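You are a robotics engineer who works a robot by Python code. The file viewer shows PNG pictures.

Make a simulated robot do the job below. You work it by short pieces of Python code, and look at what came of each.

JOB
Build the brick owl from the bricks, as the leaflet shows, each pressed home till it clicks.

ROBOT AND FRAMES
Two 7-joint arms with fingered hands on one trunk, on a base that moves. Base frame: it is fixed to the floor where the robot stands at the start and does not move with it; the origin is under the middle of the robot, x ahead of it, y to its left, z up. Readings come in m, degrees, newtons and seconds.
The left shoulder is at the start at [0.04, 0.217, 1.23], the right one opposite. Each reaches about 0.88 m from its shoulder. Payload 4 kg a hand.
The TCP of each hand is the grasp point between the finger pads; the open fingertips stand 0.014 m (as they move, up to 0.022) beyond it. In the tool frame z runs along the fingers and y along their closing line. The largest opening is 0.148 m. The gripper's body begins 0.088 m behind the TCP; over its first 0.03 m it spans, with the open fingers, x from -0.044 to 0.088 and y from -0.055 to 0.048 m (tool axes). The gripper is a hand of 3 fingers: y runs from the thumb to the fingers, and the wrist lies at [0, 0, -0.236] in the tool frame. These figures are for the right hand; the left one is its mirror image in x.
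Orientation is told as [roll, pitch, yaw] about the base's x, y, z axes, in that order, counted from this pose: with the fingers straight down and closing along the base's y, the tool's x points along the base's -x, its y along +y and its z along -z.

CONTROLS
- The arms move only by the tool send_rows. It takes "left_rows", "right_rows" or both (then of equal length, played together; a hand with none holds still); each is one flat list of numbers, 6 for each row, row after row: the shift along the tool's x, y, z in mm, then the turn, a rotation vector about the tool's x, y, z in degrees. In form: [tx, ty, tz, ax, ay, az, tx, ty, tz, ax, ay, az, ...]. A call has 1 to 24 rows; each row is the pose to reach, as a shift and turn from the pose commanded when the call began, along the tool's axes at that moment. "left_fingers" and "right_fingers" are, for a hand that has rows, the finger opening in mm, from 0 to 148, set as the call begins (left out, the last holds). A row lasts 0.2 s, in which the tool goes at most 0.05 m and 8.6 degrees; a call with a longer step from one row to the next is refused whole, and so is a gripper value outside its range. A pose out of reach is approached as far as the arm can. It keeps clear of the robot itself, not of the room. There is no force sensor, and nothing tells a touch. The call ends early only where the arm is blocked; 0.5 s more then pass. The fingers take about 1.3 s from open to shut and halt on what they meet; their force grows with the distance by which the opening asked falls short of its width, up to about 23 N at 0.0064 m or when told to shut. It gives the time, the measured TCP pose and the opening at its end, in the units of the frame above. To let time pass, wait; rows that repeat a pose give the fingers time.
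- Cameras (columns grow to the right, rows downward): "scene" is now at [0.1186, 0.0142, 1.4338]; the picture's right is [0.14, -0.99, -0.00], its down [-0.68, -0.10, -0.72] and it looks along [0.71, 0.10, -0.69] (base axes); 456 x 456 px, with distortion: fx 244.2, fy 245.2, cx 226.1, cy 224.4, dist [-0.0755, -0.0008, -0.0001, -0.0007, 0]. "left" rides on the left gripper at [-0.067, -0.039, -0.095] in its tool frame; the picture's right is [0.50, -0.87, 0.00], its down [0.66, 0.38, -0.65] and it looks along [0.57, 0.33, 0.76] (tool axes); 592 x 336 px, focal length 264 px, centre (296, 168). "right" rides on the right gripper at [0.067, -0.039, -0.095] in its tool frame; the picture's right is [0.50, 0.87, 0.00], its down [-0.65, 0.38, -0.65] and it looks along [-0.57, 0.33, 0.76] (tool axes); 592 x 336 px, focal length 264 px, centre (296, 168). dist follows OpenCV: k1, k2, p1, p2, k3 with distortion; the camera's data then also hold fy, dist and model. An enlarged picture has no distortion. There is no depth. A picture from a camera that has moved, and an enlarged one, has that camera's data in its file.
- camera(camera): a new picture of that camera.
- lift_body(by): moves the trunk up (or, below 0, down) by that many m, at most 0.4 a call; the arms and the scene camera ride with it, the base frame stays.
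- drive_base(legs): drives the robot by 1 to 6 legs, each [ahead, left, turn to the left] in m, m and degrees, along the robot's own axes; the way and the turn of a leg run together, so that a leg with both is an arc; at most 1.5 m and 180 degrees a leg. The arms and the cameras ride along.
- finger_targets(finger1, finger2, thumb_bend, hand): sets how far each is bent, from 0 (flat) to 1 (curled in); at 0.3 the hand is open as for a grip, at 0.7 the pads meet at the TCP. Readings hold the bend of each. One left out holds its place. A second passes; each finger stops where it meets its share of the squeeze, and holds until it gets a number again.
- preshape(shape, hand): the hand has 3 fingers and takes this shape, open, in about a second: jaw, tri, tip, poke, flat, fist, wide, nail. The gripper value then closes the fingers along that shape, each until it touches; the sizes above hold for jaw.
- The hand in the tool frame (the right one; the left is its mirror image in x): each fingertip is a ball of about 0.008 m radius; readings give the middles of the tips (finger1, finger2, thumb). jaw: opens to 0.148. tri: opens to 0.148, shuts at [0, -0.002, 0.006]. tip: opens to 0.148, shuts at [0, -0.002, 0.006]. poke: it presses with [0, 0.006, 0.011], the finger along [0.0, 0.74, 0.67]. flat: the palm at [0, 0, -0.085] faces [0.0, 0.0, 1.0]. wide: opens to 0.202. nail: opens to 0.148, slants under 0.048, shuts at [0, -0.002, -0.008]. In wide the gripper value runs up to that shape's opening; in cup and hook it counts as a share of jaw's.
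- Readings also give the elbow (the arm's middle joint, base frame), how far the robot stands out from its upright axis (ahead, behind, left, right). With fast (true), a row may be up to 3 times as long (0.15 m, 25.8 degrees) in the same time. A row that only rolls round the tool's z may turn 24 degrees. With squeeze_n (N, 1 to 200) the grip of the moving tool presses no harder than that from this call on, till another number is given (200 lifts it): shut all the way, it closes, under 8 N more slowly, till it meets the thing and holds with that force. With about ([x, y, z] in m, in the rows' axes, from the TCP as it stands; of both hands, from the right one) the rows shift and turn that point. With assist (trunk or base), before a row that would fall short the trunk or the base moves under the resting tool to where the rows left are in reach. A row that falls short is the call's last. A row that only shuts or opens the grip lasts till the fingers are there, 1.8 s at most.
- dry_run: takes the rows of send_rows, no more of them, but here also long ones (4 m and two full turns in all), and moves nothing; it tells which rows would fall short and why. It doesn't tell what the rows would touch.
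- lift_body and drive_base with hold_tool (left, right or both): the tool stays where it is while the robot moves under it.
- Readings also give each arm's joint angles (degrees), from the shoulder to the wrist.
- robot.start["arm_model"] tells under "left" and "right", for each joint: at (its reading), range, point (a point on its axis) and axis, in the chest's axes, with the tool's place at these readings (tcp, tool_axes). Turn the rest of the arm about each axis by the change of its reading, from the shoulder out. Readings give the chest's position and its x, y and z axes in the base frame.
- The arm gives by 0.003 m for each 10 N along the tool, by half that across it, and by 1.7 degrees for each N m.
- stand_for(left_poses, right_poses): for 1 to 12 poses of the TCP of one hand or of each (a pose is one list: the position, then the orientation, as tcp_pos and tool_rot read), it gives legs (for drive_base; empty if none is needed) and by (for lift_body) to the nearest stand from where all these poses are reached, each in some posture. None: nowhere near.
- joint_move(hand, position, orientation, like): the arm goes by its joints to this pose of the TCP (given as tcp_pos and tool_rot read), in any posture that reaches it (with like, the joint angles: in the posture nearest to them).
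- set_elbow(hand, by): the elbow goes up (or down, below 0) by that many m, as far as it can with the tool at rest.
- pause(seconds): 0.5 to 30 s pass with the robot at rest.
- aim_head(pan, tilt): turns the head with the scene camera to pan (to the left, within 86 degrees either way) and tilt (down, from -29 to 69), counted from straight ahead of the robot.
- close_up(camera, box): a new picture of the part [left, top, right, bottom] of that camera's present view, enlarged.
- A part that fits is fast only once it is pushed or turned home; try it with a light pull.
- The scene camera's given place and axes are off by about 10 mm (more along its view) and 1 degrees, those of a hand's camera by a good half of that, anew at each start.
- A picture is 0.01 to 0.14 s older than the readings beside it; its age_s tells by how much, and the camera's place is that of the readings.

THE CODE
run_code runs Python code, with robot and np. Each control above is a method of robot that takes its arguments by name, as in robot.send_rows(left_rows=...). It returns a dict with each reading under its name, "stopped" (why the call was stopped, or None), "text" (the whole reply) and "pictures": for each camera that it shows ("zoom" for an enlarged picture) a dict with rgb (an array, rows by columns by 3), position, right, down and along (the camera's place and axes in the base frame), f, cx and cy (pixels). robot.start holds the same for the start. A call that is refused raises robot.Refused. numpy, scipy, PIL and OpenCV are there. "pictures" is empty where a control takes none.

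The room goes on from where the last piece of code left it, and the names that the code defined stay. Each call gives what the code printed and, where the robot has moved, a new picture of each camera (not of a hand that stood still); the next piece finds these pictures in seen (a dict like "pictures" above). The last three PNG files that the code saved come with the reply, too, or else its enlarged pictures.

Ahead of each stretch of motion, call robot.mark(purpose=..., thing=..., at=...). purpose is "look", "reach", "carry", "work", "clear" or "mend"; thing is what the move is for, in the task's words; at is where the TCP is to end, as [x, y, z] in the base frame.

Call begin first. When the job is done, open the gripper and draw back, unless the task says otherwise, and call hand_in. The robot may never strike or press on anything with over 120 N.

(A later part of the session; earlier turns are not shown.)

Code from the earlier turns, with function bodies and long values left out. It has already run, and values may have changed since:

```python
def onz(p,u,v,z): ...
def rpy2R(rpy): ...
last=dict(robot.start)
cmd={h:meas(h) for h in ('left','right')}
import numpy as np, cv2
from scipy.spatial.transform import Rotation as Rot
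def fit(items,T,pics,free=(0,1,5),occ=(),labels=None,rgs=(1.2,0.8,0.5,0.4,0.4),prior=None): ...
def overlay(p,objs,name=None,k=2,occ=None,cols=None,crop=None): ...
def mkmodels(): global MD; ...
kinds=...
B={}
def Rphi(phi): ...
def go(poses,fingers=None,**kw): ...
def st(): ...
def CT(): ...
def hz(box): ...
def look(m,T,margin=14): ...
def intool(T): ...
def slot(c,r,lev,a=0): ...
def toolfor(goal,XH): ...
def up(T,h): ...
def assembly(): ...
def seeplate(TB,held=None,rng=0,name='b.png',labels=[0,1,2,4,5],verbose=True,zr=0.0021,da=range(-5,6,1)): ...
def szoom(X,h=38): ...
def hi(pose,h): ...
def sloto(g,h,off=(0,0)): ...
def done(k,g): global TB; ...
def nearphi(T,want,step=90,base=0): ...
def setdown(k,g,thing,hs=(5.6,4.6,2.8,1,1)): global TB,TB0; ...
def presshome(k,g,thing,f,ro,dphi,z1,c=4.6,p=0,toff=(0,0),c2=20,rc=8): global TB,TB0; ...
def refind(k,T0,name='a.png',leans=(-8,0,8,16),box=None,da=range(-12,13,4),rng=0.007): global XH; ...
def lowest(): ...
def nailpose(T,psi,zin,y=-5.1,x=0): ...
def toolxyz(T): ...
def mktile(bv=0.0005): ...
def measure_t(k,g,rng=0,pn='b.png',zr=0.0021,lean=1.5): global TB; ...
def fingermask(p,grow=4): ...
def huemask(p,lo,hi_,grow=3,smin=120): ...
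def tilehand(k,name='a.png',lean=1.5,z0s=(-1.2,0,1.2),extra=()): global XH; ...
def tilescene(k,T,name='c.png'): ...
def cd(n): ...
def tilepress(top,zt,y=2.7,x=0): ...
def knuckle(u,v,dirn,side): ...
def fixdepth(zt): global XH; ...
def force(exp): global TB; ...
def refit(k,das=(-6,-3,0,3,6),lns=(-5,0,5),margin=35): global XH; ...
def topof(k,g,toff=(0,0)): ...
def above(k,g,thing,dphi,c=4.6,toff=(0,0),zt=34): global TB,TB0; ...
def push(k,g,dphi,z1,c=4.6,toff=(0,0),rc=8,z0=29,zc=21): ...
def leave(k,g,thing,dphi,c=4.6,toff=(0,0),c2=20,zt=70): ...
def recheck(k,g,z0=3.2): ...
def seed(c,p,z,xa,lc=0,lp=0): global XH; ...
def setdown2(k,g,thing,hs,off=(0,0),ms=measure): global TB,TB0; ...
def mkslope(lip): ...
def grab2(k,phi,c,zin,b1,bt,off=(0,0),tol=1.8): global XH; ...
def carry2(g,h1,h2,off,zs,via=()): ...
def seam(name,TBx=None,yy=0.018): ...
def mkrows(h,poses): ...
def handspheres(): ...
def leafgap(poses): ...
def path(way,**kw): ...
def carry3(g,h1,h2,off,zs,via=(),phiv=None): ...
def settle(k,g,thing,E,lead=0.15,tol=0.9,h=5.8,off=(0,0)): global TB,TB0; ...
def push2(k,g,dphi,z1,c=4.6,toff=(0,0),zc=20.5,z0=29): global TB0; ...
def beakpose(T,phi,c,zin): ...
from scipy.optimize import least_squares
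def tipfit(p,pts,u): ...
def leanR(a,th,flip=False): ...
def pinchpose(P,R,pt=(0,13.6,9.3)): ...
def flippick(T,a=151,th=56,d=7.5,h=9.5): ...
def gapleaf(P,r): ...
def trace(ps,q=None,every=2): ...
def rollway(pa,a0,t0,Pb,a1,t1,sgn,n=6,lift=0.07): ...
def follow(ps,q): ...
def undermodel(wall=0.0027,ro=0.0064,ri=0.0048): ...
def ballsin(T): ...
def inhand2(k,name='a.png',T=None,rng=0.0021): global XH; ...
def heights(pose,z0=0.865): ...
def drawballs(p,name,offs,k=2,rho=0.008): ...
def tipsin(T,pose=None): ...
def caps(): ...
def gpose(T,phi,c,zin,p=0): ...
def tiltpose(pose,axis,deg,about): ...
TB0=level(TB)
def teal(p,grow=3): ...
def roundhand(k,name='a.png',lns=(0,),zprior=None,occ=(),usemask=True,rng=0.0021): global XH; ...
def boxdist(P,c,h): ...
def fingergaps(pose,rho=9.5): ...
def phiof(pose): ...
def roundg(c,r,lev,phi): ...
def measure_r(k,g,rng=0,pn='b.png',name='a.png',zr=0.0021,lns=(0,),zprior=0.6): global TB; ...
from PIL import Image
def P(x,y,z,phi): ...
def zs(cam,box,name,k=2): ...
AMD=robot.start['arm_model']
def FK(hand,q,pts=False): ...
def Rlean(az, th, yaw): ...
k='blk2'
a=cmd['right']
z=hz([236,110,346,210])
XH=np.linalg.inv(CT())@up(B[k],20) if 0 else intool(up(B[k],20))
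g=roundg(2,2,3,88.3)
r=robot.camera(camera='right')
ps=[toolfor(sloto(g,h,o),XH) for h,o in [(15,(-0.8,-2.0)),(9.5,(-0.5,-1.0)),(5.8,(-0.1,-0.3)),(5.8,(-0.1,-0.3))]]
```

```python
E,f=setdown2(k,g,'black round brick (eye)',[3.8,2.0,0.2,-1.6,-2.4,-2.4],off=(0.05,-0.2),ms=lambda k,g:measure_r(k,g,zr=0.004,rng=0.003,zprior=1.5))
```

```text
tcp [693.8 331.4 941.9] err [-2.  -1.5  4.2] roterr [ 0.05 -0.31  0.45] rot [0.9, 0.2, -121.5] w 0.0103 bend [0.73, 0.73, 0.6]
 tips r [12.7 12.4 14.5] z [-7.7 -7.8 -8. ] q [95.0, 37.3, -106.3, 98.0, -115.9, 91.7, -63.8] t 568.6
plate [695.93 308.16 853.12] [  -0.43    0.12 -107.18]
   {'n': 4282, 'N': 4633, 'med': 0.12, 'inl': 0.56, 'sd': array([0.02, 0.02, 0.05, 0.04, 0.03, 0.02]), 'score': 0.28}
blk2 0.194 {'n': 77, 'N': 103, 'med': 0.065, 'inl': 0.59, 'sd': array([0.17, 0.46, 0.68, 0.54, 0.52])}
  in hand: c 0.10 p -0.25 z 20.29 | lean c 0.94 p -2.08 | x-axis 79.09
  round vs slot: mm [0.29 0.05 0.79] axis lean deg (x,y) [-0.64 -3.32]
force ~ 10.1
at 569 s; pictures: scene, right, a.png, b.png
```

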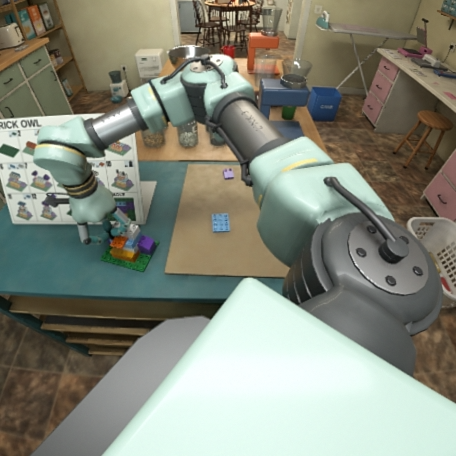

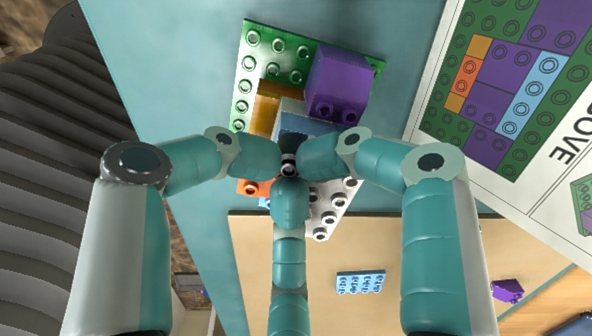

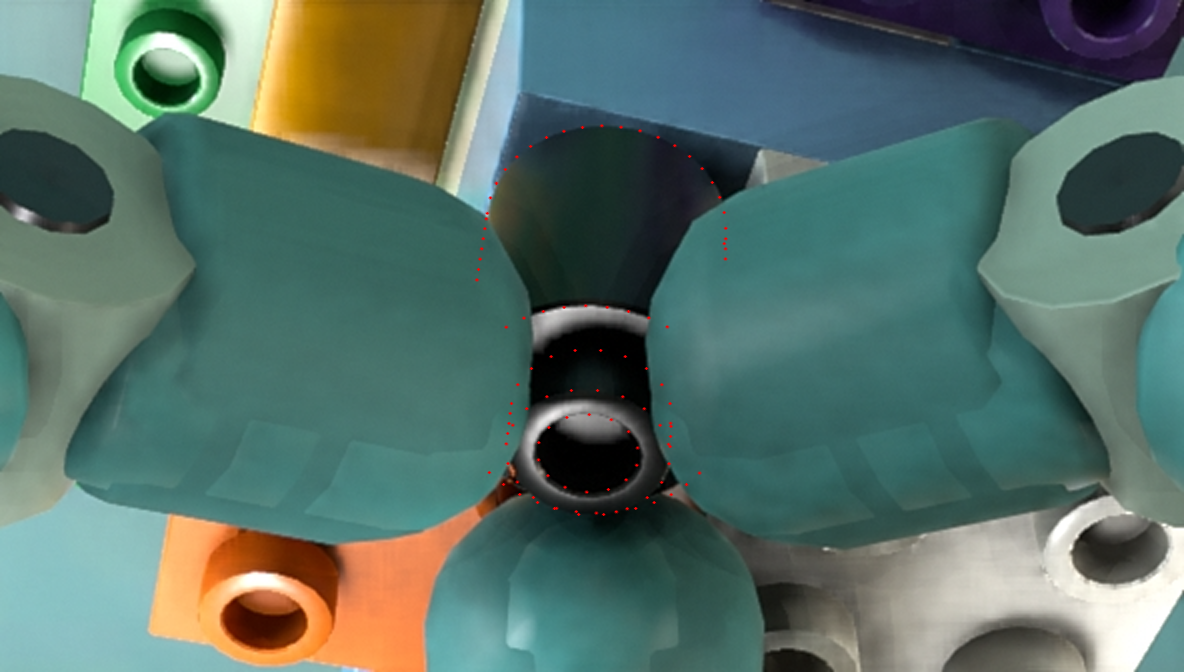

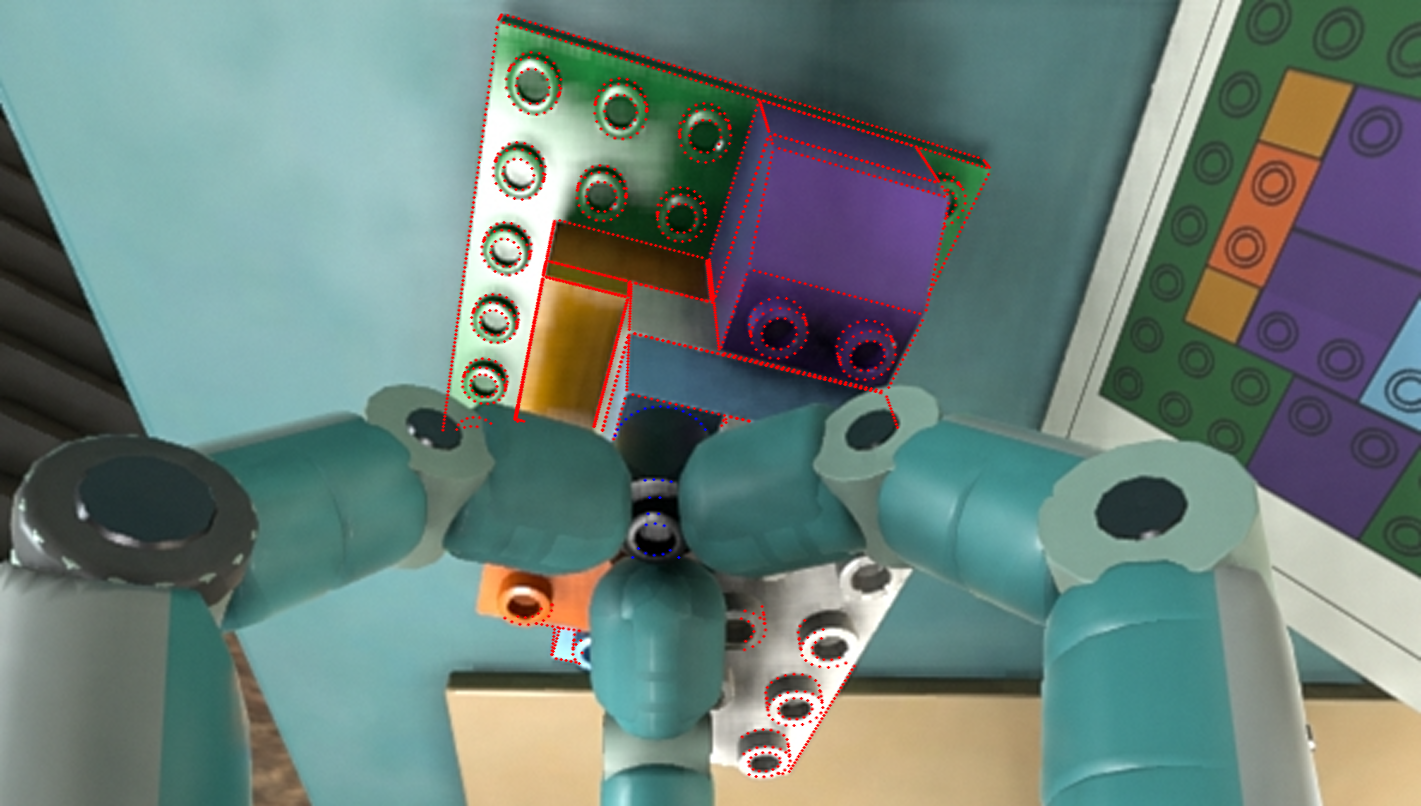

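```python
TB=TB0.copy()
a=cmd['right']
go([hi(a,2.5)]); go([hi(a,3.0),hi(a,8),hi(a,16),hi(a,16)],fingers=20); st()
def roundseat(k,g,name='a.png',z0s=(0,1.2,2.5)):
    global TB
    m=MD[kinds[k]]
    TB=seeplate(rng=0.002,zr=0.003,name=None) if 0 else TB
    return m
cd('seeplate'); cd('recheck'); cd('check'); cd('measure_r'); cd('roundhand')
```

```text
tcp [694.6 331.1 955.5] err [-1.2 -1.8  1.8] roterr [-0.26 -0.24  0.45] rot [1.0, -0.1, -121.5] w 0.0201 bend [0.7, 0.7, 0.58]
 tips r [17.4 18.5 17.5] z [-8.4 -8.5 -8. ] q [96.5, 37.5, -106.1, 98.3, -115.1, 93.1, -64.5] t 571.1
seeplate (TB, held=None, rng=0, name='b.png', labels=[0, 1, 2, 4, 5], verbose=True, zr=0.0021, da=range(-5, 6)) : held to_bool pop_jump_if_false held list1 jump_forward list0 ->occ; list0 ->ps; rng 0.003 bool(>) pop_jump_if_false np .vstack assembly + NULL call0 get_iter m To swap list0 swap get_iter for_iter unpack_sequence ->('m', 'To'); corners + NULL m, TB To @ call2 list_append jump_backward end_for ; swap ->To; ->m; call1 ->W; coarse + NULL assembly + NULL call0 TB hz + NULL zbox + NULL W 15 call2 call1 occ, rng da ('rng', 'da') call_kw ->TB; (-1, 1) get_iter for_iter ->sx; (-1, 1) get_iter for_iter ->sy; ps .append hz + NULL zbox + NULL app + NULL TB (0, 1) get_iter x y z swap list0 swap get_iter for_iter ->x; (0, 1) get_iter get_iter for_iter ->y; 0.006 ZTOP 0 [] tuple2 get_iter get_iter for_iter ->z; x, sx * 0.064 * y sy * 0.048 * z tuple3 list_append jump_backward end_for ; jump_backward end_for ; jump_backward end_for ; swap ->z; ->y; ->x; call2 4 call2 call1 call1 ; jump_backward end_for ; jump_backward end_for ; robustfit + NULL assembly + NULL call0 TB, ps occ 0.0021 zr, labels ('rng', 'zr', 'labels') call_kw unpack_sequence ->T; ->info; verbose to_bool pop_jump_if_false show + NULL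 T 'plate' call2 ; print + NULL '  ' info call2 ; name to_bool pop_jump_if_false np .vstack assembly + NULL call0 get_iter m To swap list0 swap get_iter for_iter unpack_sequence ->('m', 'To'); corners + NULL m T To @ call2 list_append jump_backward end_for ; swap ->To; ->m; occ get_iter o swap list0 swap get_iter for_iter ->o; corners + NULL o call_function_ex list_append jump_backward end_for ; swap ->o; + call1 ->W; hz + NULL zbox + NULL W 4 call2 call1 ->pw; overlay + NULL pw assembly + NULL call0 get_iter m To swap list0 swap get_iter for_iter unpack_sequence ->('m', 'To'); m T To @ tuple2 list_append jump_backward end_for ; swap ->To; ->m; occ + name 2.4 (255, 0, 0) list1 len + NULL assembly + NULL call0 call1 * (0, 0, 255) list1 + ('k', 'cols') call_kw ; T return_value swap ; swap ->To; ->m; reraise swap ; swap ->z; ->y; ->x; reraise swap ; swap ->To; ->m; reraise swap ; swap ->o; reraise swap ; swap ->To; ->m; reraise 

recheck (k, g, z0=3.2) : MD kinds k [] [] ->m; up + NULL slot + NULL g call_function_ex z0 call2 ->T; assembly + NULL call0 1 None binary_slice get_iter mm To swap list0 swap get_iter for_iter unpack_sequence ->('mm', 'To'); mm TB To @ tuple2 list_append jump_backward end_for ; ->occ; ->mm; ->To; look + NULL m, T 14 call3 ->p; fit + NULL m, T p list1 kinds k [] 'round' bool(==) pop_jump_if_false range + NULL 5 call1 jump_forward range + NULL 6 call1 occ (0.8, 0.6, 0.5, 0.4) (2, 2, 2, 3, 3, 3) ('free', 'occ', 'rgs', 'prior') call_kw unpack_sequence ->('T', 'info'); print + NULL info call1 ; relerr + NULL T slot + NULL g call_function_ex call2 return_value swap ; swap ->To; ->mm; reraise 

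check (k, g, E0, rng=0, name='b.png', zr=0.0021) : MD kinds k [] [] ->m; seeplate + NULL TB m slot + NULL g call_function_ex E0 @ tuple2 rng None zr ('rng', 'name', 'zr') call_kw ->TB; slot + NULL g call_function_ex E0 @ ->T; assembly + NULL call0 get_iter mm To swap list0 swap get_iter for_iter unpack_sequence ->('mm', 'To'); mm TB To @ tuple2 list_append jump_backward end_for ; ->occ; ->mm; ->To; look + NULL m, T 14 call3 ->p; robustfit + NULL m, T p list1 occ 1 None binary_slice 0.0007 0.0042 kinds k [] 'round' bool(==) pop_jump_if_false range + NULL 5 call1 jump_forward range + NULL 6 call1 (10, 10, 10, 5, 5, 5) 3 ('rng', 'zr', 'free', 'prior', 'nst') call_kw unpack_sequence ->('T', 'info'); print + NULL k, info call2 ; name to_bool pop_jump_if_false np .vstack occ 1 None binary_slice get_iter o swap list0 swap get_iter for_iter ->o; corners + NULL o call_function_ex list_append jump_backward end_for ; swap ->o; corners + NULL m, T call2 list1 + call1 ->W; overlay + NULL hz + NULL zbox + NULL W 25 call2 call1 occ, m T tuple2 list1 + name 2.2 (255, 0, 0) list1 len + NULL occ call1 * (0, 0, 255) list1 + ('k', 'cols') call_kw ; relerr + NULL T slot + NULL g call_function_ex call2 return_value swap ; swap ->To; ->mm; reraise swap ; swap ->o; reraise 

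measure_r (k, g, rng=0, pn='b.png', name='a.png', zr=0.0021, lns=(0,), zprior=0.6) : CT + NULL call0 XH @ ->T; seeplate + NULL TB MD 'round' [] T tuple2 rng None zr ('rng', 'name', 'zr') call_kw ->TB; assembly + NULL call0 1 None binary_slice get_iter mm To swap list0 swap get_iter for_iter unpack_sequence ->('mm', 'To'); mm TB To @ tuple2 list_append jump_backward end_for ; ->occ; ->mm; ->To; roundhand + NULL k, name lns, zprior False 0.0011 ('name', 'lns', 'zprior', 'usemask', 'rng') call_kw unpack_sequence ->('T', 'info'); pn to_bool pop_jump_if_false seeplate + NULL TB MD 'round' [] T tuple2 0 pn 0.0007 False ('rng', 'name', 'zr', 'verbose') call_kw ->TB; np .linalg .inv slot + NULL g 0 [] g 1 [] g 2 [] 0 call4 call1 T @ Txy + NULL 0 0 0 g 3 [] unary_negative call4 @ ->E; print + NULL '  round vs slot: mm' E None 3 slice2 3 tuple2 [] 1000 * .round 2 call1 'axis lean deg (x,y)' np .degrees E None 2 slice2 2 tuple2 [] call1 .round 2 call1 call4 ; T, E tuple2 return_value swap ; swap ->To; ->mm; reraise 

roundhand (k, name='a.png', lns=(0,), zprior=None, occ=(), usemask=True, rng=0.0021) : MD 'round' [] ->m; CT + NULL call0 XH @ ->T; look + NULL m, T 12 call3 ->p; p 'caps' [] 0 None 3 slice3 [] get_iter a b r swap list0 swap get_iter for_iter unpack_sequence ->('a', 'b'); ->('r', 'a'); b 0.0088 tuple3 list_append jump_backward end_for ; swap ->r; ->b; ->a; p 'caps' ->None; usemask to_bool pop_jump_if_false teal + NULL p call1 p 'mask' ->None; None ->best; app + NULL T np .array list0 (0, 0, 0.014) list_extend call1 call2 ->cen; CT + NULL call0 None 3 slice2 None 3 slice2 tuple2 [] EC @ ->Cw; CT + NULL call0 None 3 slice2 None 3 slice2 tuple2 [] EP @ ->Pw; lns get_iter extended_arg for_iter ->lc; lns get_iter extended_arg for_iter ->lp; Rot .from_rotvec np .radians lc call1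 Pw * np .radians lp call1 Cw * + call1 .as_matrix call0 ->Rc; T .copy call0 ->T1; Rc T None 3 slice2 None 3 slice2 tuple2 [] @ T1 None 3 slice2 None 3 slice2 tuple2 ->None; cen Rc T None 3 slice2 3 tuple2 [] cen - @ + T1 None 3 slice2 3 tuple2 ->None; coarse + NULL m np .eye 4 call1 tuple2 list1 T1 p, occ rng (0,) 0.00035 ('occ', 'rng', 'da', 'step') call_kw ->T1; fit + NULL m T1 p list1 range + NULL 5 call1 occ (0.7, 0.5, 0.4, 0.35) 1.5 1.5 zprior copy to_bool pop_jump_if_true ; 1.0 6 6 5 tuple6 ('free', 'occ', 'rgs', 'prior') call_kw unpack_sequence ->T1; ->info; score + NULL m np .eye 4 call1 tuple2 list1 T1 p list1 occ 0.15 ('sgmm',) call_kw 0 [] ->s; best pop_jump_if_none s best 0 [] bool(>) pop_jump_if_true extended_arg jump_backward s T1 info tuple3 ->best; extended_arg jump_backward end_for ; extended_arg jump_backward end_for ; best unpack_sequence ->s; ->T; ->info; print + NULL k round + NULL s 3 call2 info call3 ; intool + NULL T call1 ->XH; name to_bool pop_jump_if_false overlay + NULL p, m T tuple2 list1 name 2 ('k',) call_kw ; T info tuple2 return_value swap ; swap ->r; ->b; ->a; reraise
at 571 s; pictures: scene, right
```

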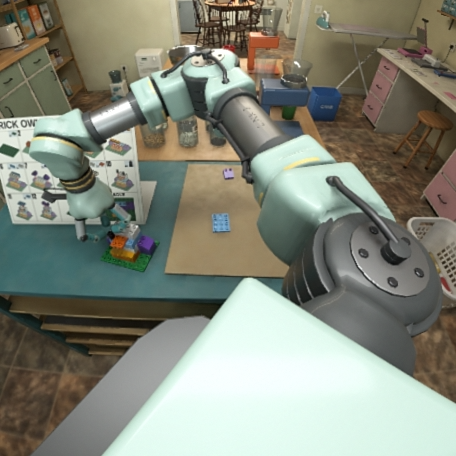

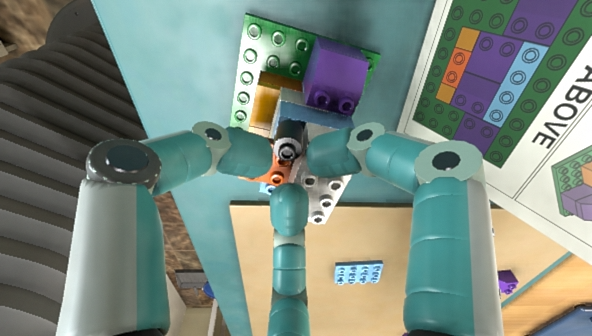

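```python
def rcheck(k,g,name='a.png',scene=True):
    global TB
    m=MD['round']
    TB=seeplate(TB,(m,slot(*g)),0,name=None,zr=0.0021)
    occ=[(mm,TB@To) for mm,To in assembly()[1:]]
    p=look(m,slot(*g),14); p['mask']=teal(p) if 0 else None
    if p['mask'] is None: del p['mask']
    for z0 in (0,1.5,3):
        T,info=fit(m,up(slot(*g),z0),[p],free=(2,3,4),occ=occ,rgs=(1,0.8,0.6,0.5),prior=(1,1,5,5,5,1))
        E=np.linalg.inv(slot(*g[:3],0))@T
        print(z0,'z %.2f'%(E[2,3]*1e3),'lean',np.degrees(E[:2,2]).round(1),info['n'],info['med'])
    overlay(p,[(m,slot(*g))],name,k=2)
    if scene:
        z=szoom(slot(*g)[:3,3],h=38); Image.fromarray(z['rgb']).resize((912,912),Image.BICUBIC).save('b.png')
rcheck(k,g)
```

```text
plate [695.58 308.77 856.41] [  -0.29    0.24 -107.03]
   {'n': 5360, 'N': 5784, 'med': 0.13, 'inl': 0.52, 'sd': array([0.02, 0.02, 0.05, 0.03, 0.02, 0.02]), 'score': 0.278}
0 z -0.32 lean [ 1.8 -0.9] 106 0.138
1.5 z -0.85 lean [5.  0.3] 96 0.11
3 z 0.77 lean [2.7 0.8] 104 0.128
at 571 s; pictures: a.png, b.png
```

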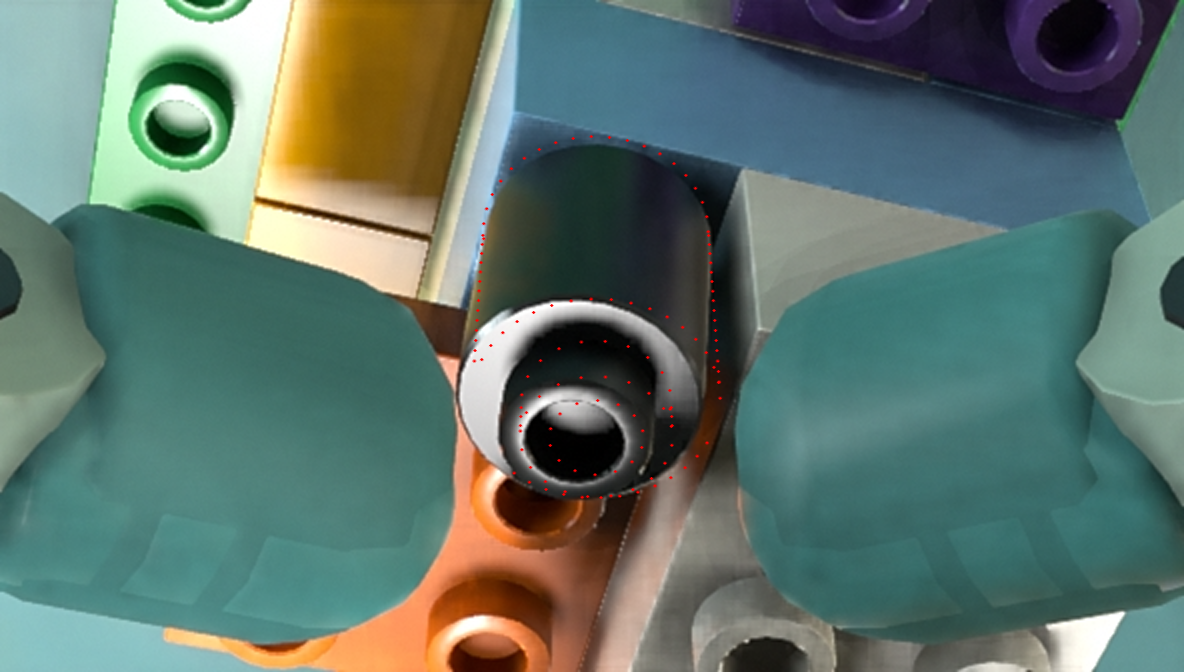

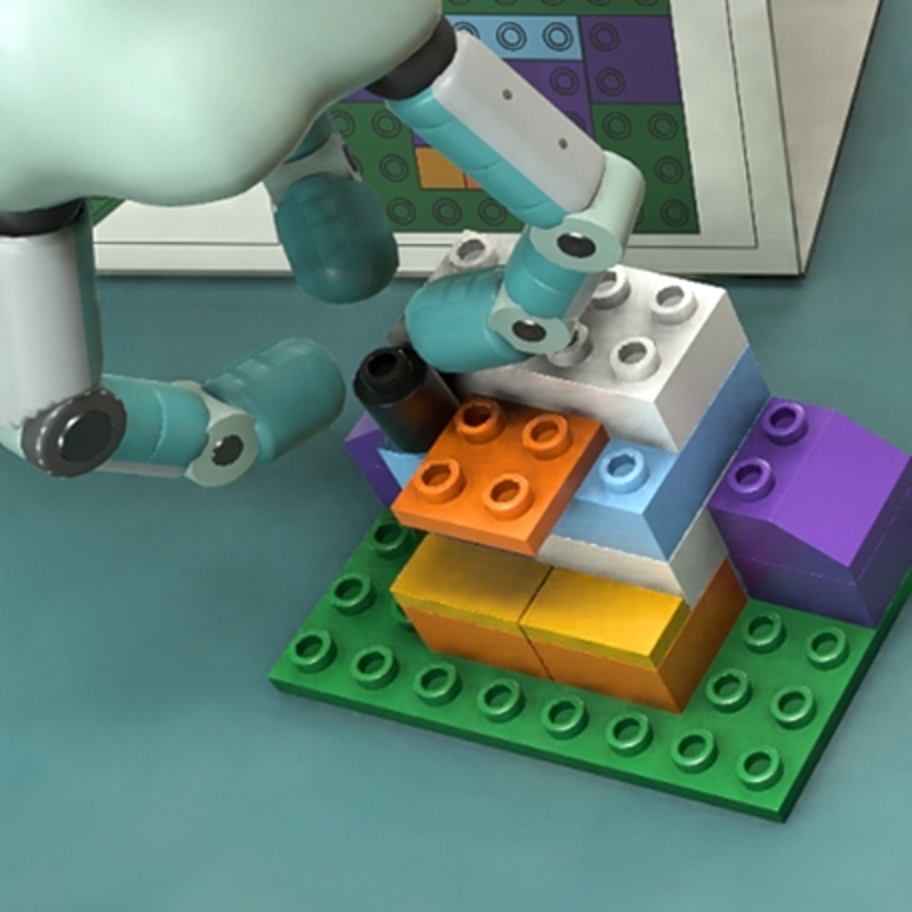

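```python
TB0=TB.copy()
S=slot(2,2,3,0)
robot.mark(purpose='work',thing='black round brick (eye)',at=[float(v) for v in gpose(S,88.3,0.4,21,-0.6)[0]])
pp=lambda z:gpose(S,88.3,0.4,z,-0.6)
go([pp(32),pp(31),pp(30.5)],fingers=0,squeeze_n=200); st()
go([pp(27),pp(24.5),pp(22),pp(20.3),pp(20.3)]); st()
Tp=seeplate(up(TB,-4),(MD['round'],up(S,-4)),0,name='b.png',zr=0.004)
print('force',(TB0[2,3]-Tp[2,3])/0.0003)
intool(Tp@np.linalg.inv(TB)@S)
z=hz([236,110,346,210]); Image.fromarray(z['rgb']).resize((1184,672)).save('a.png')
```

```text
tcp [694.2 332.9 951.3] err [-1.6 -0.4  0.9] roterr [-0.02 -0.22  0.2 ] rot [0.2, 0.1, -121.5] w 0.0 bend [0.75, 0.74, 0.64]
 tips r [7.6 7.3 6.6] z [-6.9 -8.2 -8.2] q [96.0, 37.7, -105.8, 98.2, -114.9, 92.4, -64.5] t 572.3
tcp [695.2 331.2 945.9] err [-0.6 -2.1  5.7] roterr [ 0.27 -0.52  0.1 ] rot [0.3, 0.5, -121.6] w 0.0 bend [0.76, 0.75, 0.84]
 tips r [5.  6.3 5.8] z [-7.9 -8.8 -8.6] q [95.2, 37.7, -105.9, 97.8, -115.4, 91.6, -64.3] t 573.4
plate [694.37 307.64 851.2 ] [  -0.5    -0.13 -106.75]
   {'n': 4798, 'N': 5335, 'med': 0.128, 'inl': 0.51, 'sd': array([0.02, 0.02, 0.05, 0.03, 0.03, 0.02]), 'score': 0.266}
force 17.359707521626596
  in hand: c -0.44 p -1.57 z 25.63 | lean c -0.00 p 0.52 | x-axis -164.95
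at 573 s; pictures: scene, right, b.png, a.png
```

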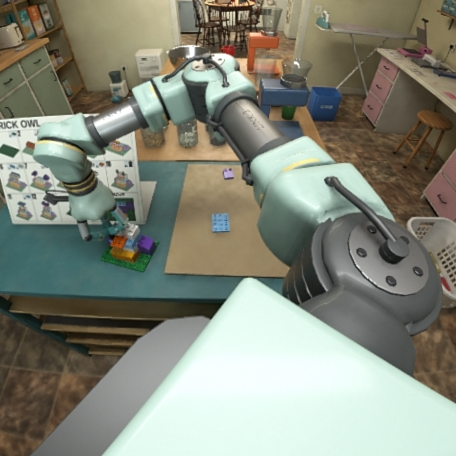

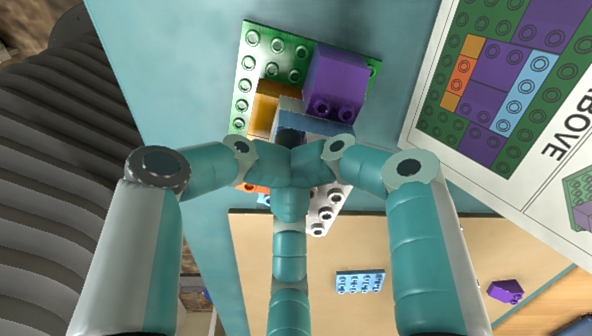

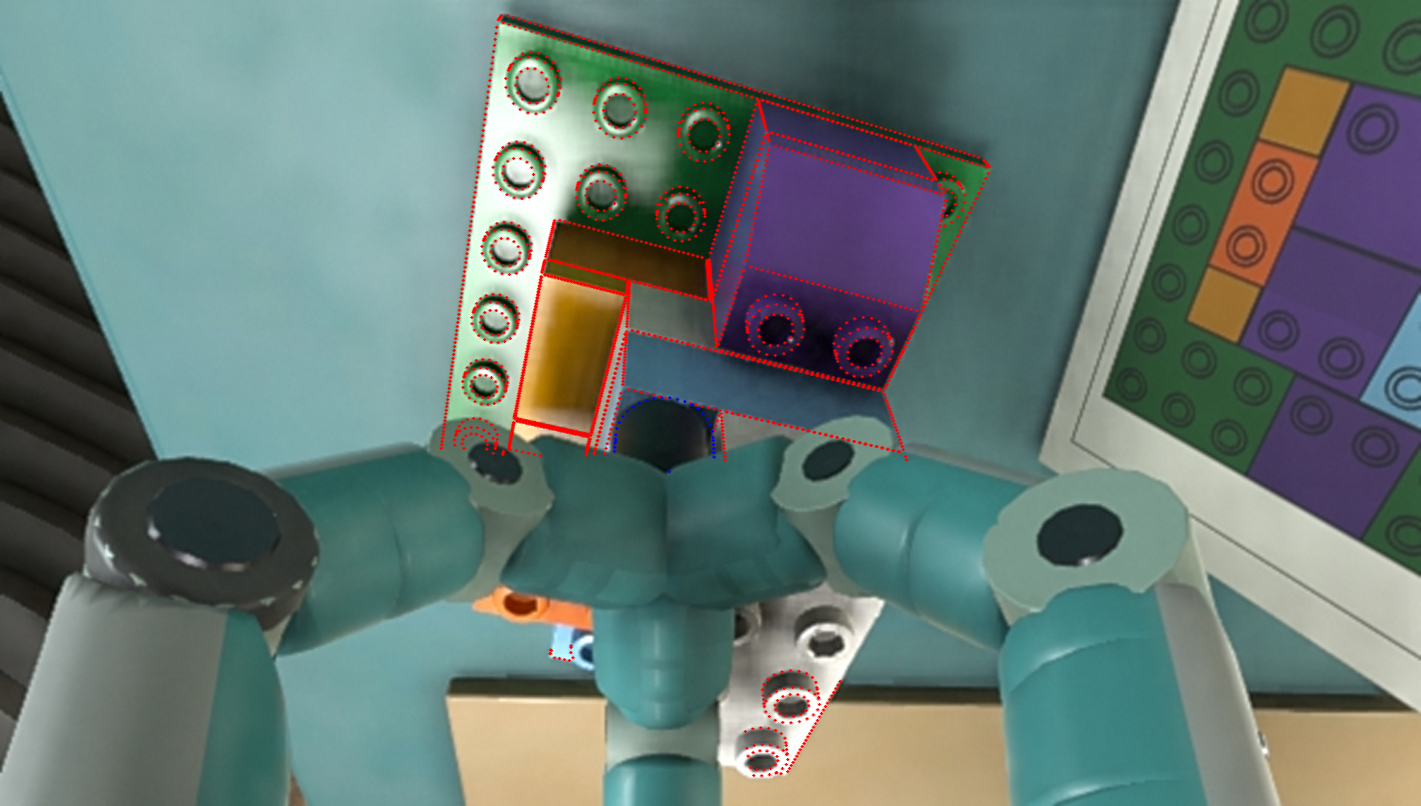

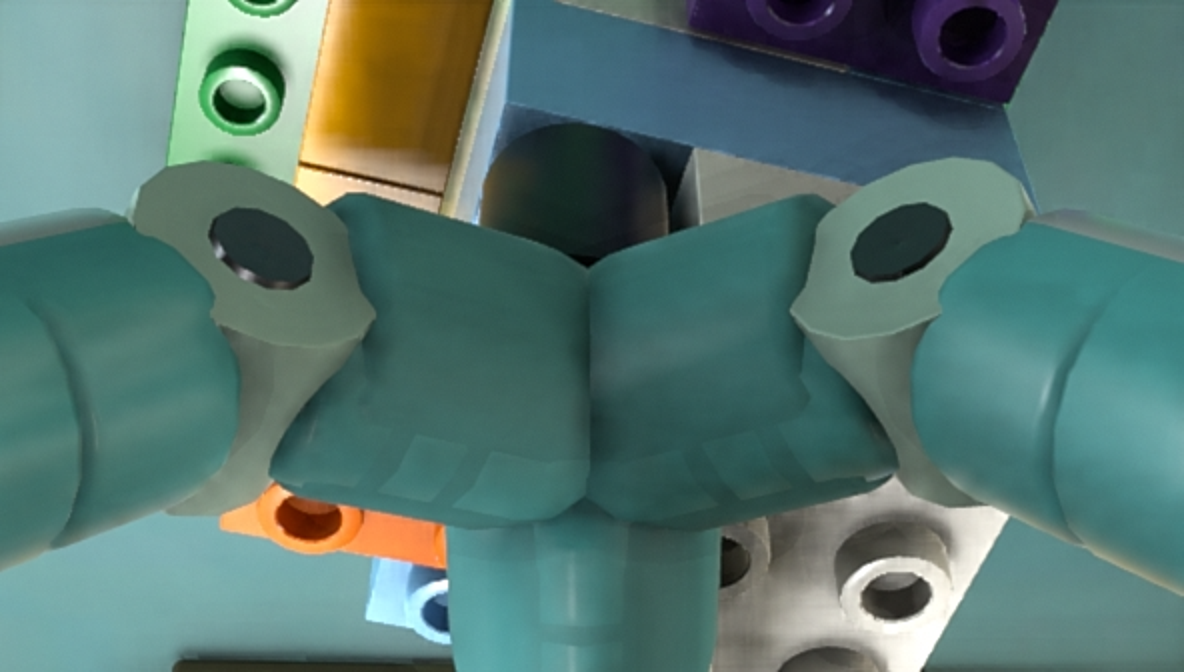

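```python
robot.mark(purpose='clear',thing='black round brick (eye)',at=[float(v) for v in pp(50)[0]])
go([pp(28),pp(36)]); go([pp(46),pp(54),pp(54)],fingers=40); st()
TB=TB0.copy()
rcheck(k,g)
```

```text
tcp [694.5 332.3 975.1] err [-1.3 -1.   1.2] roterr [-0.12 -0.39  0.2 ] rot [0.4, 0.1, -121.5] w 0.0448 bend [0.64, 0.63, 0.52]
 tips r [28.  27.8 28.5] z [-8.2 -8.  -7.8] q [98.6, 38.0, -105.4, 98.6, -113.6, 94.6, -65.7] t 575.4
plate [695.41 308.59 856.56] [  -0.29    0.08 -106.78]
   {'n': 6603, 'N': 6875, 'med': 0.116, 'inl': 0.59, 'sd': array([0.02, 0.02, 0.04, 0.02, 0.02, 0.02]), 'score': 0.299}
0 z -1.54 lean [2.3 0.4] 116 0.094
1.5 z 0.19 lean [-0.2 -0. ] 133 0.085
3 z 2.31 lean [1.3 0.5] 115 0.099
at 575 s; pictures: scene, right, a.png, b.png
```

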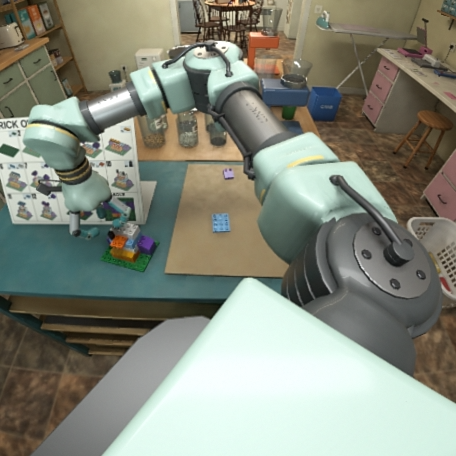

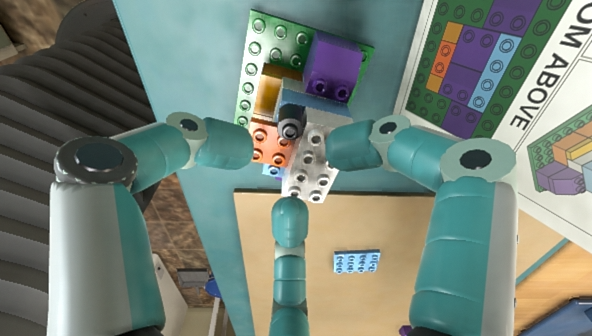

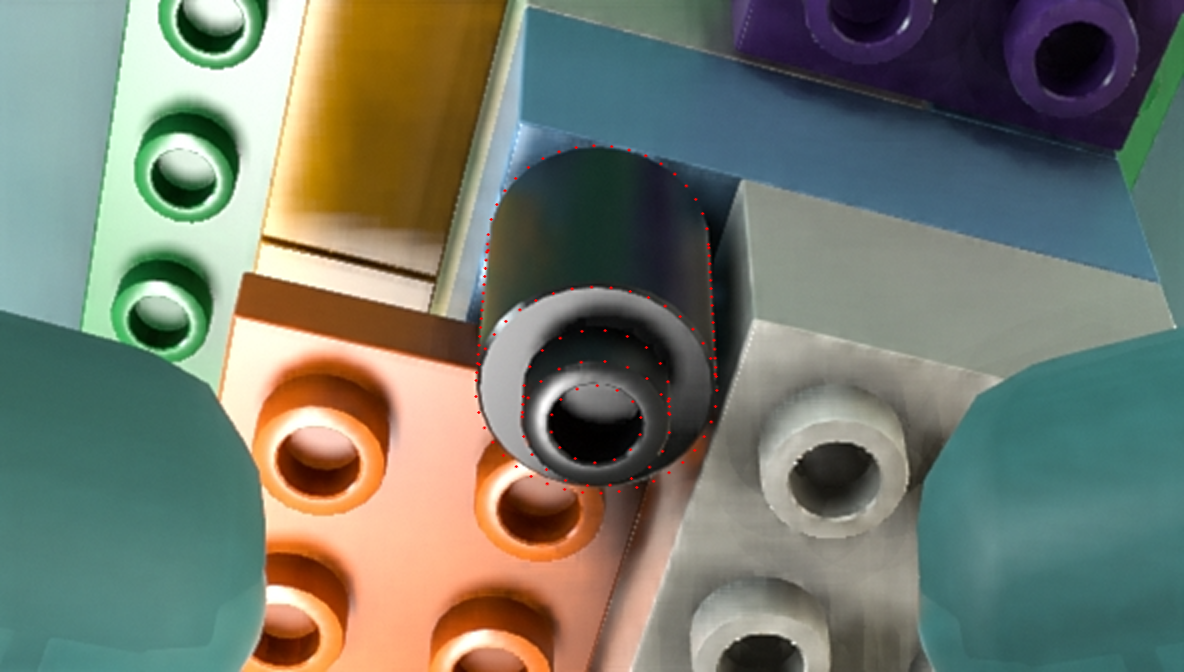

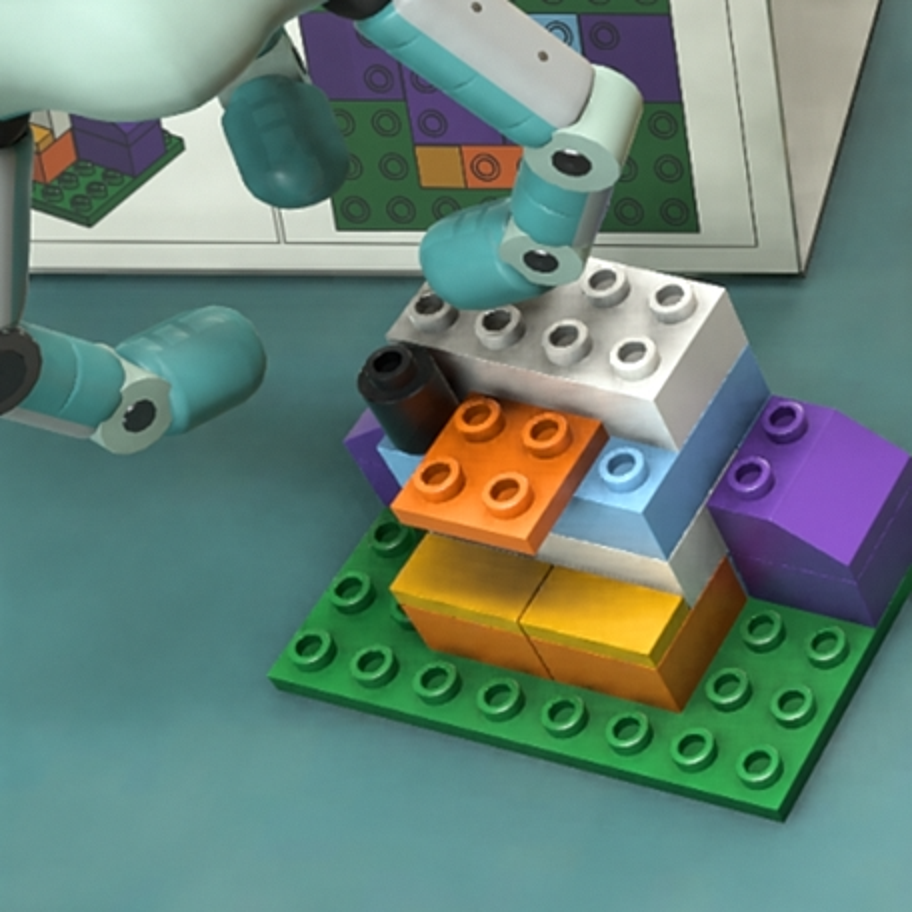

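```python
done('blk2',g)
cd('tri'); cd('ray'); cd('mkrows'); cd('go'); cd('upd'); cd('_path') if '_path' in globals() else None
p0=robot.start['pictures']['left']; p1=robot.camera(camera='left')['pictures']['left']
def rayd(p,u,v):
    d=np.array(p['along'])+np.array(p['right'])*(u-p['cx'])/p['f']+np.array(p['down'])*(v-p['cy'])/p['f']
    return np.array(p['position']),d/np.linalg.norm(d)
def tri2(rs):
    A=np.zeros((3,3));b=np.zeros(3)
    for o,d in rs:
        M=np.eye(3)-np.outer(d,d);A+=M;b+=M@o
    X=np.linalg.solve(A,b); return X,[np.linalg.norm((np.eye(3)-np.outer(d,d))@(X-o)) for o,d in rs]
for n,a,b in [('divbot',(613,288),(537,150)),('h1top',(744,490),(655,402)),('h1mid',(714,373),(641,286)),('h1bot',(691,281),(632,200)),('h2top',(510,555),(302,293)),('h2mid',(522,440),(374,185)),('h2bot',(534,346),(424,113)),('corner',(917,530),(803,517)),('divtop',(622,597),(483,430)),('estop',(732,189),(826,129))]:
    X_,e=tri2([rayd(p0,a[0]/2,a[1]/2),rayd(p1,b[0]/2,b[1]/2)]); print(n,X_.round(3),np.round(e,4))
psn=robot.camera(camera='scene')['pictures']['scene']
print([np.round(onz(psn,u,v,0.856),3) for u,v in [(0,293),(100,296),(200,299)]])
s0=robot.start['pictures']['scene']
print([np.round(onz(s0,u/2,v/2,0.856),3) for u,v in [(50,452),(400,520),(748,562),(150,360)]])
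```

```text
tri (rs) : np .zeros (3, 3) call1 ->A; np .zeros 3 call1 ->b; rs get_iter for_iter unpack_sequence ->('o', 'd'); np .eye 3 call1 np .outer d, d call2 - ->('M', 'A'); M += ->('A', 'b'); M, o @ += ->b; jump_backward end_for ; np .linalg .solve A, b call2 ->X; X, rs get_iter o d swap list0 swap get_iter for_iter unpack_sequence ->('o', 'd'); np .linalg .norm np .eye 3 call1 np .outer d, d call2 - X, o - @ call1 list_append jump_backward end_for ; swap ->d; ->o; tuple2 return_value swap ; swap ->d; ->o; reraise 

ray (p, u, v) : u, p 'cx' [] - p 'f' [] / ->('x', 'v'); p 'cy' [] - p .get 'fy' p 'f' [] call2 / ->y; 'dist' p contains_op pop_jump_if_false cv2 .undistortPoints np .array x, y list2 list1 list1 float call2 np .eye 3 call1 np .array p 'dist' [] float call2 call3 (0, 0) [] ->('pt', 'pt'); unpack_sequence ->('x', 'y'); np .array p 'along' [] call1 x np .array p 'right' [] call1 * + y np .array p 'down' [] call1 * + ->d; np .array p 'position' [] call1 d np .linalg .norm d call1 / tuple2 return_value 

mkrows (h, poses) : np .array _mk + NULL h, poses call2 float call2 .reshape -1 6 call2 ->A; np .zeros 3 call1 ->prev; A get_iter for_iter ->row; row 3 None binary_slice ->v; np .linalg .norm v call1 ->n; n 90 bool(>) pop_jump_if_false v, n 360 - * n / ->w; np .linalg .norm w, prev - call1 np .linalg .norm v, prev - call1 bool(<) pop_jump_if_false w, row 3 None ->None; row 3 None binary_slice .copy call0 ->prev; jump_backward end_for ; A .ravel call0 get_iter x swap list0 swap get_iter for_iter ->x; float + NULL x call1 list_append jump_backward end_for ; swap ->x; return_value swap ; swap ->x; reraise 

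go (poses, fingers=None, **kw) : range + NULL 0 len + NULL poses call1 24 call3 get_iter for_iter ->i; poses, i i 24 + binary_slice ->ch; dict + NULL () 'right_rows' mkrows + NULL 'right' ch call2 map1 kw dict_merge call_function_ex ->a; fingers pop_jump_if_none i 0 bool(==) pop_jump_if_false float + NULL fingers call1 a 'right_fingers' ->None; upd + NULL robot .send_rows () map0 a dict_merge call_function_ex call1 ->('r', 'ch'); -1 [] cmd 'right' ->None; r 'stopped' [] to_bool pop_jump_if_true 'short' r 'text' [] contains_op pop_jump_if_true jump_backward print + NULL '!!' r 'text' [] call2 ; r swap ; return_value end_for ; r return_value 

upd (r) : r .items call0 get_iter for_iter unpack_sequence ->('k', 'v'); k ('pictures',) contains_op pop_jump_if_true jump_backward v last k ->None; jump_backward end_for ; r return_value 

_path (way, **kw) : smooth + NULL cmd 'right' [] list1 way + tuple1 map0 kw dict_merge call_function_ex ->ps; robot .dry_run mkrows + NULL 'right' ps None 24 binary_slice call2 ('right_rows',) call_kw ->('r', 'r'); 'text' [] ->t; 'every row is in reach' t contains_op pop_jump_if_false print + NULL t call1 ; ps 'every row is in reach' t contains_op tuple2 return_value 

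divbot [-0.281  0.566  0.061] [0.0011 0.0011]
h1top [-0.266  0.358  0.737] [0.0038 0.0038]
h1mid [-0.261  0.36   0.491] [0.0049 0.0049]
h1bot [-0.254  0.361  0.205] [0.0061 0.0061]
h2top [-0.253  0.783  0.737] [0.0058 0.0058]
h2mid [-0.244  0.782  0.493] [0.0064 0.0064]
h2bot [-0.241  0.781  0.202] [0.0076 0.0076]
corner [-0.275  0.165  0.851] [0.0029 0.0029]
divtop [-0.259  0.568  0.852] [0.0044 0.0044]
estop [0.043 0.208 0.435] [0.0113 0.0113]
[array([0.579, 0.645, 0.856]), array([0.573, 0.368, 0.856]), array([0.561, 0.12 , 0.856])]
[array([0.603, 0.815, 0.856]), array([0.553, 0.156, 0.856]), array([ 0.547, -0.348,  0.856]), array([0.897, 0.798, 0.856])]
at 575 s; pictures: none, as the robot has not moved
```

```python
zf=robot.close_up(camera='left',box=[276,35,375,91])['pictures']['zoom']
a_=onz(zf,594.5/2,299/2,0.0078); b_=onz(zf,593/2,358/2,0.0078)
print(a_,b_,np.linalg.norm(a_-b_),np.degrees(np.arctan2(*(a_-b_)[1::-1])))
RG=np.array(AMD['left']['range'])
def chestT(x,y,hd,z):
    R=Rot.from_euler('z',hd,degrees=True).as_matrix()
    return np.array([x,y,z])+R@np.array([0.0045,0.001,0]),R
def FKw(hand,q,ch):
    t,Rt,Pj=FK(hand,q,True); c,R=ch
    return R@t+c,R@Rt,Pj@R.T+c
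def IK(hand,pose,ch,q0,elb=None,w=0.0,wq=1e-4):
    def res(q):
        t,Rt,Pj=FKw(hand,q,ch)
        r=[(t-pose[0])*100,Rot.from_matrix(Rt.T@pose[1]).as_rotvec()*20,(q-q0)*wq]
        if elb is not None: r.append((Pj[3]-elb)*w)
        return np.concatenate(r)
    q0=np.clip(np.array(q0,float),RG[:,0]+1,RG[:,1]-1)
    s=least_squares(res,q0,bounds=(RG[:,0],RG[:,1]))
    t,Rt,Pj=FKw(hand,s.x,ch)
    return s.x,np.linalg.norm(t-pose[0]),Pj
chF=chestT(0.161,0.095,52.1,0.828)
poseF=(np.array([-0.156,0.349,0.002]),rpy2R([0,0,88]))
seenq=[]
for az in range(0,360,30):
  el=np.array([-0.08+0.12*np.cos(np.radians(az)),0.31+0.12*np.sin(np.radians(az)),0.5])
  for q0 in ([0,20,-20,50,-100,40,-60],[0,20,-70,50,-120,60,-100],[0,20,40,50,60,40,0],[0,20,-70,50,60,-40,60]):
    q,e,Pj=IK('left',poseF,chF,q0,el,w=0.5)
    if e<1e-3 and not any(np.abs(q-s).max()<5 for s in seenq):
        seenq.append(q); print(az,np.round(q),Pj[3].round(3),round(e,4))
```

```text
[-0.1442  0.3525  0.0078] [-0.1636  0.3435  0.0078] 0.021364627386062242 24.701111572029234
0 [ -10.   35.  -70.   43. -164.    8.   -0.] [-0.16   0.34   0.517] 0.0
0 [  8.   3. 127.  43.  -0. -48.  21.] [-0.     0.313  0.467] 0.0
30 [ 13.   8. 147.  43. -11. -44.   7.] [-0.006  0.345  0.473] 0.0
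30 [-11.  35. -66.  43.  28.  -8. 172.] [-0.162  0.335  0.517] 0.0
180 [ -17.   31.  -44.   43. -137.   14.  -52.] [-0.167  0.307  0.514] 0.0
180 [-18.  31. -42.  43.  51. -15. 133.] [-0.167  0.303  0.513] 0.0
210 [ -22.   23.  -14.   43. -139.   24.  -83.] [-0.156  0.265  0.504] 0.0
210 [-22.  23. -13.  43.  53. -25. 108.] [-0.155  0.263  0.504] 0.0
240 [ -22.   14.   13.   43. -149.   34. -105.] [-0.128  0.236  0.492] 0.0
240 [-22.  14.  14.  43.  48. -34.  91.] [-0.126  0.235  0.491] 0.0
270 [ -18.    6.   39.   43. -162.   41. -125.] [-0.089  0.225  0.479] 0.0
270 [-18.   6.  41.  43.  39. -42.  75.] [-0.086  0.225  0.478] 0.0
300 [-10.   1.  69.  43.  27. -47.  58.] [-0.045  0.237  0.468] 0.0
330 [ -1.  -0.  98.  43.  14. -49.  40.] [-0.012  0.269  0.464] 0.0
at 575 s; pictures: 1874_zoom.png
```

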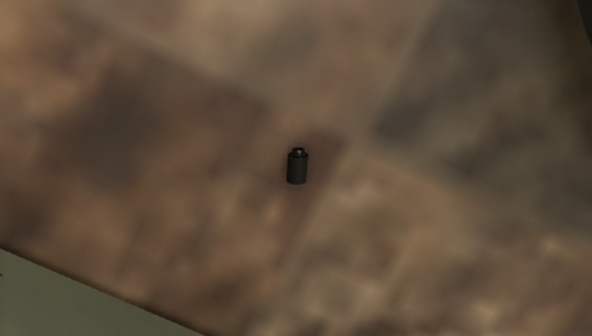

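```python
ch0=(np.array(last['chest position']),np.array(last['chest axes']).T)
shift=np.array([-0.0592,0.0461,0])
XR=np.array([-0.154,0.348,0.0078])
poseH=(np.array([XR[0],XR[1],0.408])-shift,rpy2R([0,0,85]))
qH,e,Pj=IK('left',poseH,ch0,[-22,20,-5,45,-142,28,-90],np.array([-0.09,0.21,0.9]),w=0.3)
print(qH.round(),e,Pj[3].round(3),poseH[0])
qL=np.array(last['left_joint angles'])
def segd(p,a,b):
    t=np.clip((p-a)@(b-a)/((b-a)@(b-a)),0,1); return np.linalg.norm(p-a-t*(b-a))
for s in np.linspace(0,1,11):
    q=qL+(qH-qL)*s; t,Rt,Pj=FKw('left',q,ch0)
    cam=t+Rt@np.array([-0.067,-0.039,-0.095])
    print(round(s,1),'E',Pj[3].round(2),'W',Pj[5].round(2),'T',t.round(2),'cam',cam.round(2),'z',Rt[:,2].round(2),'off',round(segd(t,np.array(last['left_tcp_pos']),poseH[0]),2),'rT',round(np.hypot(*(t-ch0[0])[:2]),2))
qR=np.array(last['right_joint angles']); print(qR,last['right_elbow'])
for T_ in ([0.46,0.36,1.15],[0.48,0.33,1.2]):
  for ez in (1.3,1.45,1.55):
    q,e,Pj=IK('right',(np.array(T_),Rphi(88)),ch0,qR,np.array([0.62,0.1,ez]),w=0.3)
    print(T_,q.round(),round(e,4),Pj[3].round(2))
```

```text
[ -25.   21.   -5.   48. -146.   30.  -88.] 2.1329204632027145e-07 [-0.1    0.201  0.904] [-0.0948  0.3019  0.408 ]
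0.0 E [-0.15  0.5   1.25] W [0.1  0.59 1.33] T [0.1  0.59 1.1 ] cam [0.17 0.62 1.19] z [ 0.  0. -1.] off 0.01 rT 0.55
0.1 E [-0.12  0.53  1.24] W [0.13 0.63 1.3 ] T [0.15 0.64 1.07] cam [0.21 0.66 1.17] z [ 0.05  0.06 -1.  ] off 0.07 rT 0.59
0.2 E [-0.09  0.54  1.2 ] W [0.16 0.66 1.26] T [0.19 0.68 1.02] cam [0.25 0.69 1.13] z [ 0.12  0.09 -0.99] off 0.14 rT 0.62
0.3 E [-0.06  0.55  1.16] W [0.19 0.68 1.19] T [0.23 0.7  0.96] cam [0.29 0.71 1.07] z [ 0.2   0.11 -0.97] off 0.21 rT 0.65
0.4 E [-0.04  0.54  1.11] W [0.2  0.69 1.12] T [0.26 0.71 0.89] cam [0.31 0.73 1.  ] z [ 0.27  0.1  -0.96] off 0.27 rT 0.66
0.5 E [-0.03  0.52  1.05] W [0.19 0.69 1.02] T [0.27 0.71 0.8 ] cam [0.31 0.73 0.92] z [ 0.32  0.1  -0.94] off 0.31 rT 0.66
0.6 E [-0.03  0.48  0.99] W [0.17 0.66 0.93] T [0.25 0.68 0.71] cam [0.28 0.71 0.82] z [ 0.34  0.09 -0.94] off 0.32 rT 0.63
0.7 E [-0.04  0.42  0.95] W [0.13 0.61 0.83] T [0.2  0.64 0.61] cam [0.23 0.67 0.72] z [ 0.32  0.09 -0.94] off 0.31 rT 0.58
0.8 E [-0.05  0.36  0.91] W [0.07 0.54 0.74] T [0.13 0.56 0.51] cam [0.16 0.6  0.62] z [ 0.26  0.08 -0.96] off 0.25 rT 0.51
0.9 E [-0.08  0.28  0.9 ] W [-0.01  0.43  0.67] T [0.03 0.45 0.44] cam [0.06 0.5  0.55] z [ 0.15  0.06 -0.99] off 0.15 rT 0.44
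1.0 E [-0.1  0.2  0.9] W [-0.09  0.3   0.64] T [-0.09  0.3   0.41] cam [-0.05  0.37  0.5 ] z [-0. -0. -1.] off 0.0 rT 0.4
[  98.6   38.  -105.4   98.6 -113.6   94.6  -65.7] [0.7598, 0.0618, 1.2632]
[0.46, 0.36, 1.15] [ 107.   14.  -81.  105. -112.  121.  -43.] 0.0 [0.67 0.18 1.34]
[0.46, 0.36, 1.15] [ 131.   11. -112.  105.  -76.   84.  -41.] 0.0 [0.62 0.14 1.46]
[0.46, 0.36, 1.15] [ 140.    6. -123.  105.  -62.   73.  -46.] 0.0 [0.58 0.13 1.5 ]
[0.48, 0.33, 1.2] [ 106.   17.  -70.  106. -120.  138.  -53.] 0.0 [0.69 0.17 1.34]
[0.48, 0.33, 1.2] [ 134.   18. -106.  106.  -79.   95.  -46.] 0.0 [0.64 0.1  1.47]
[0.48, 0.33, 1.2] [ 144.   13. -121.  106.  -63.   82.  -52.] 0.0 [0.6  0.09 1.51]
at 575 s; pictures: none, as the robot has not moved
```

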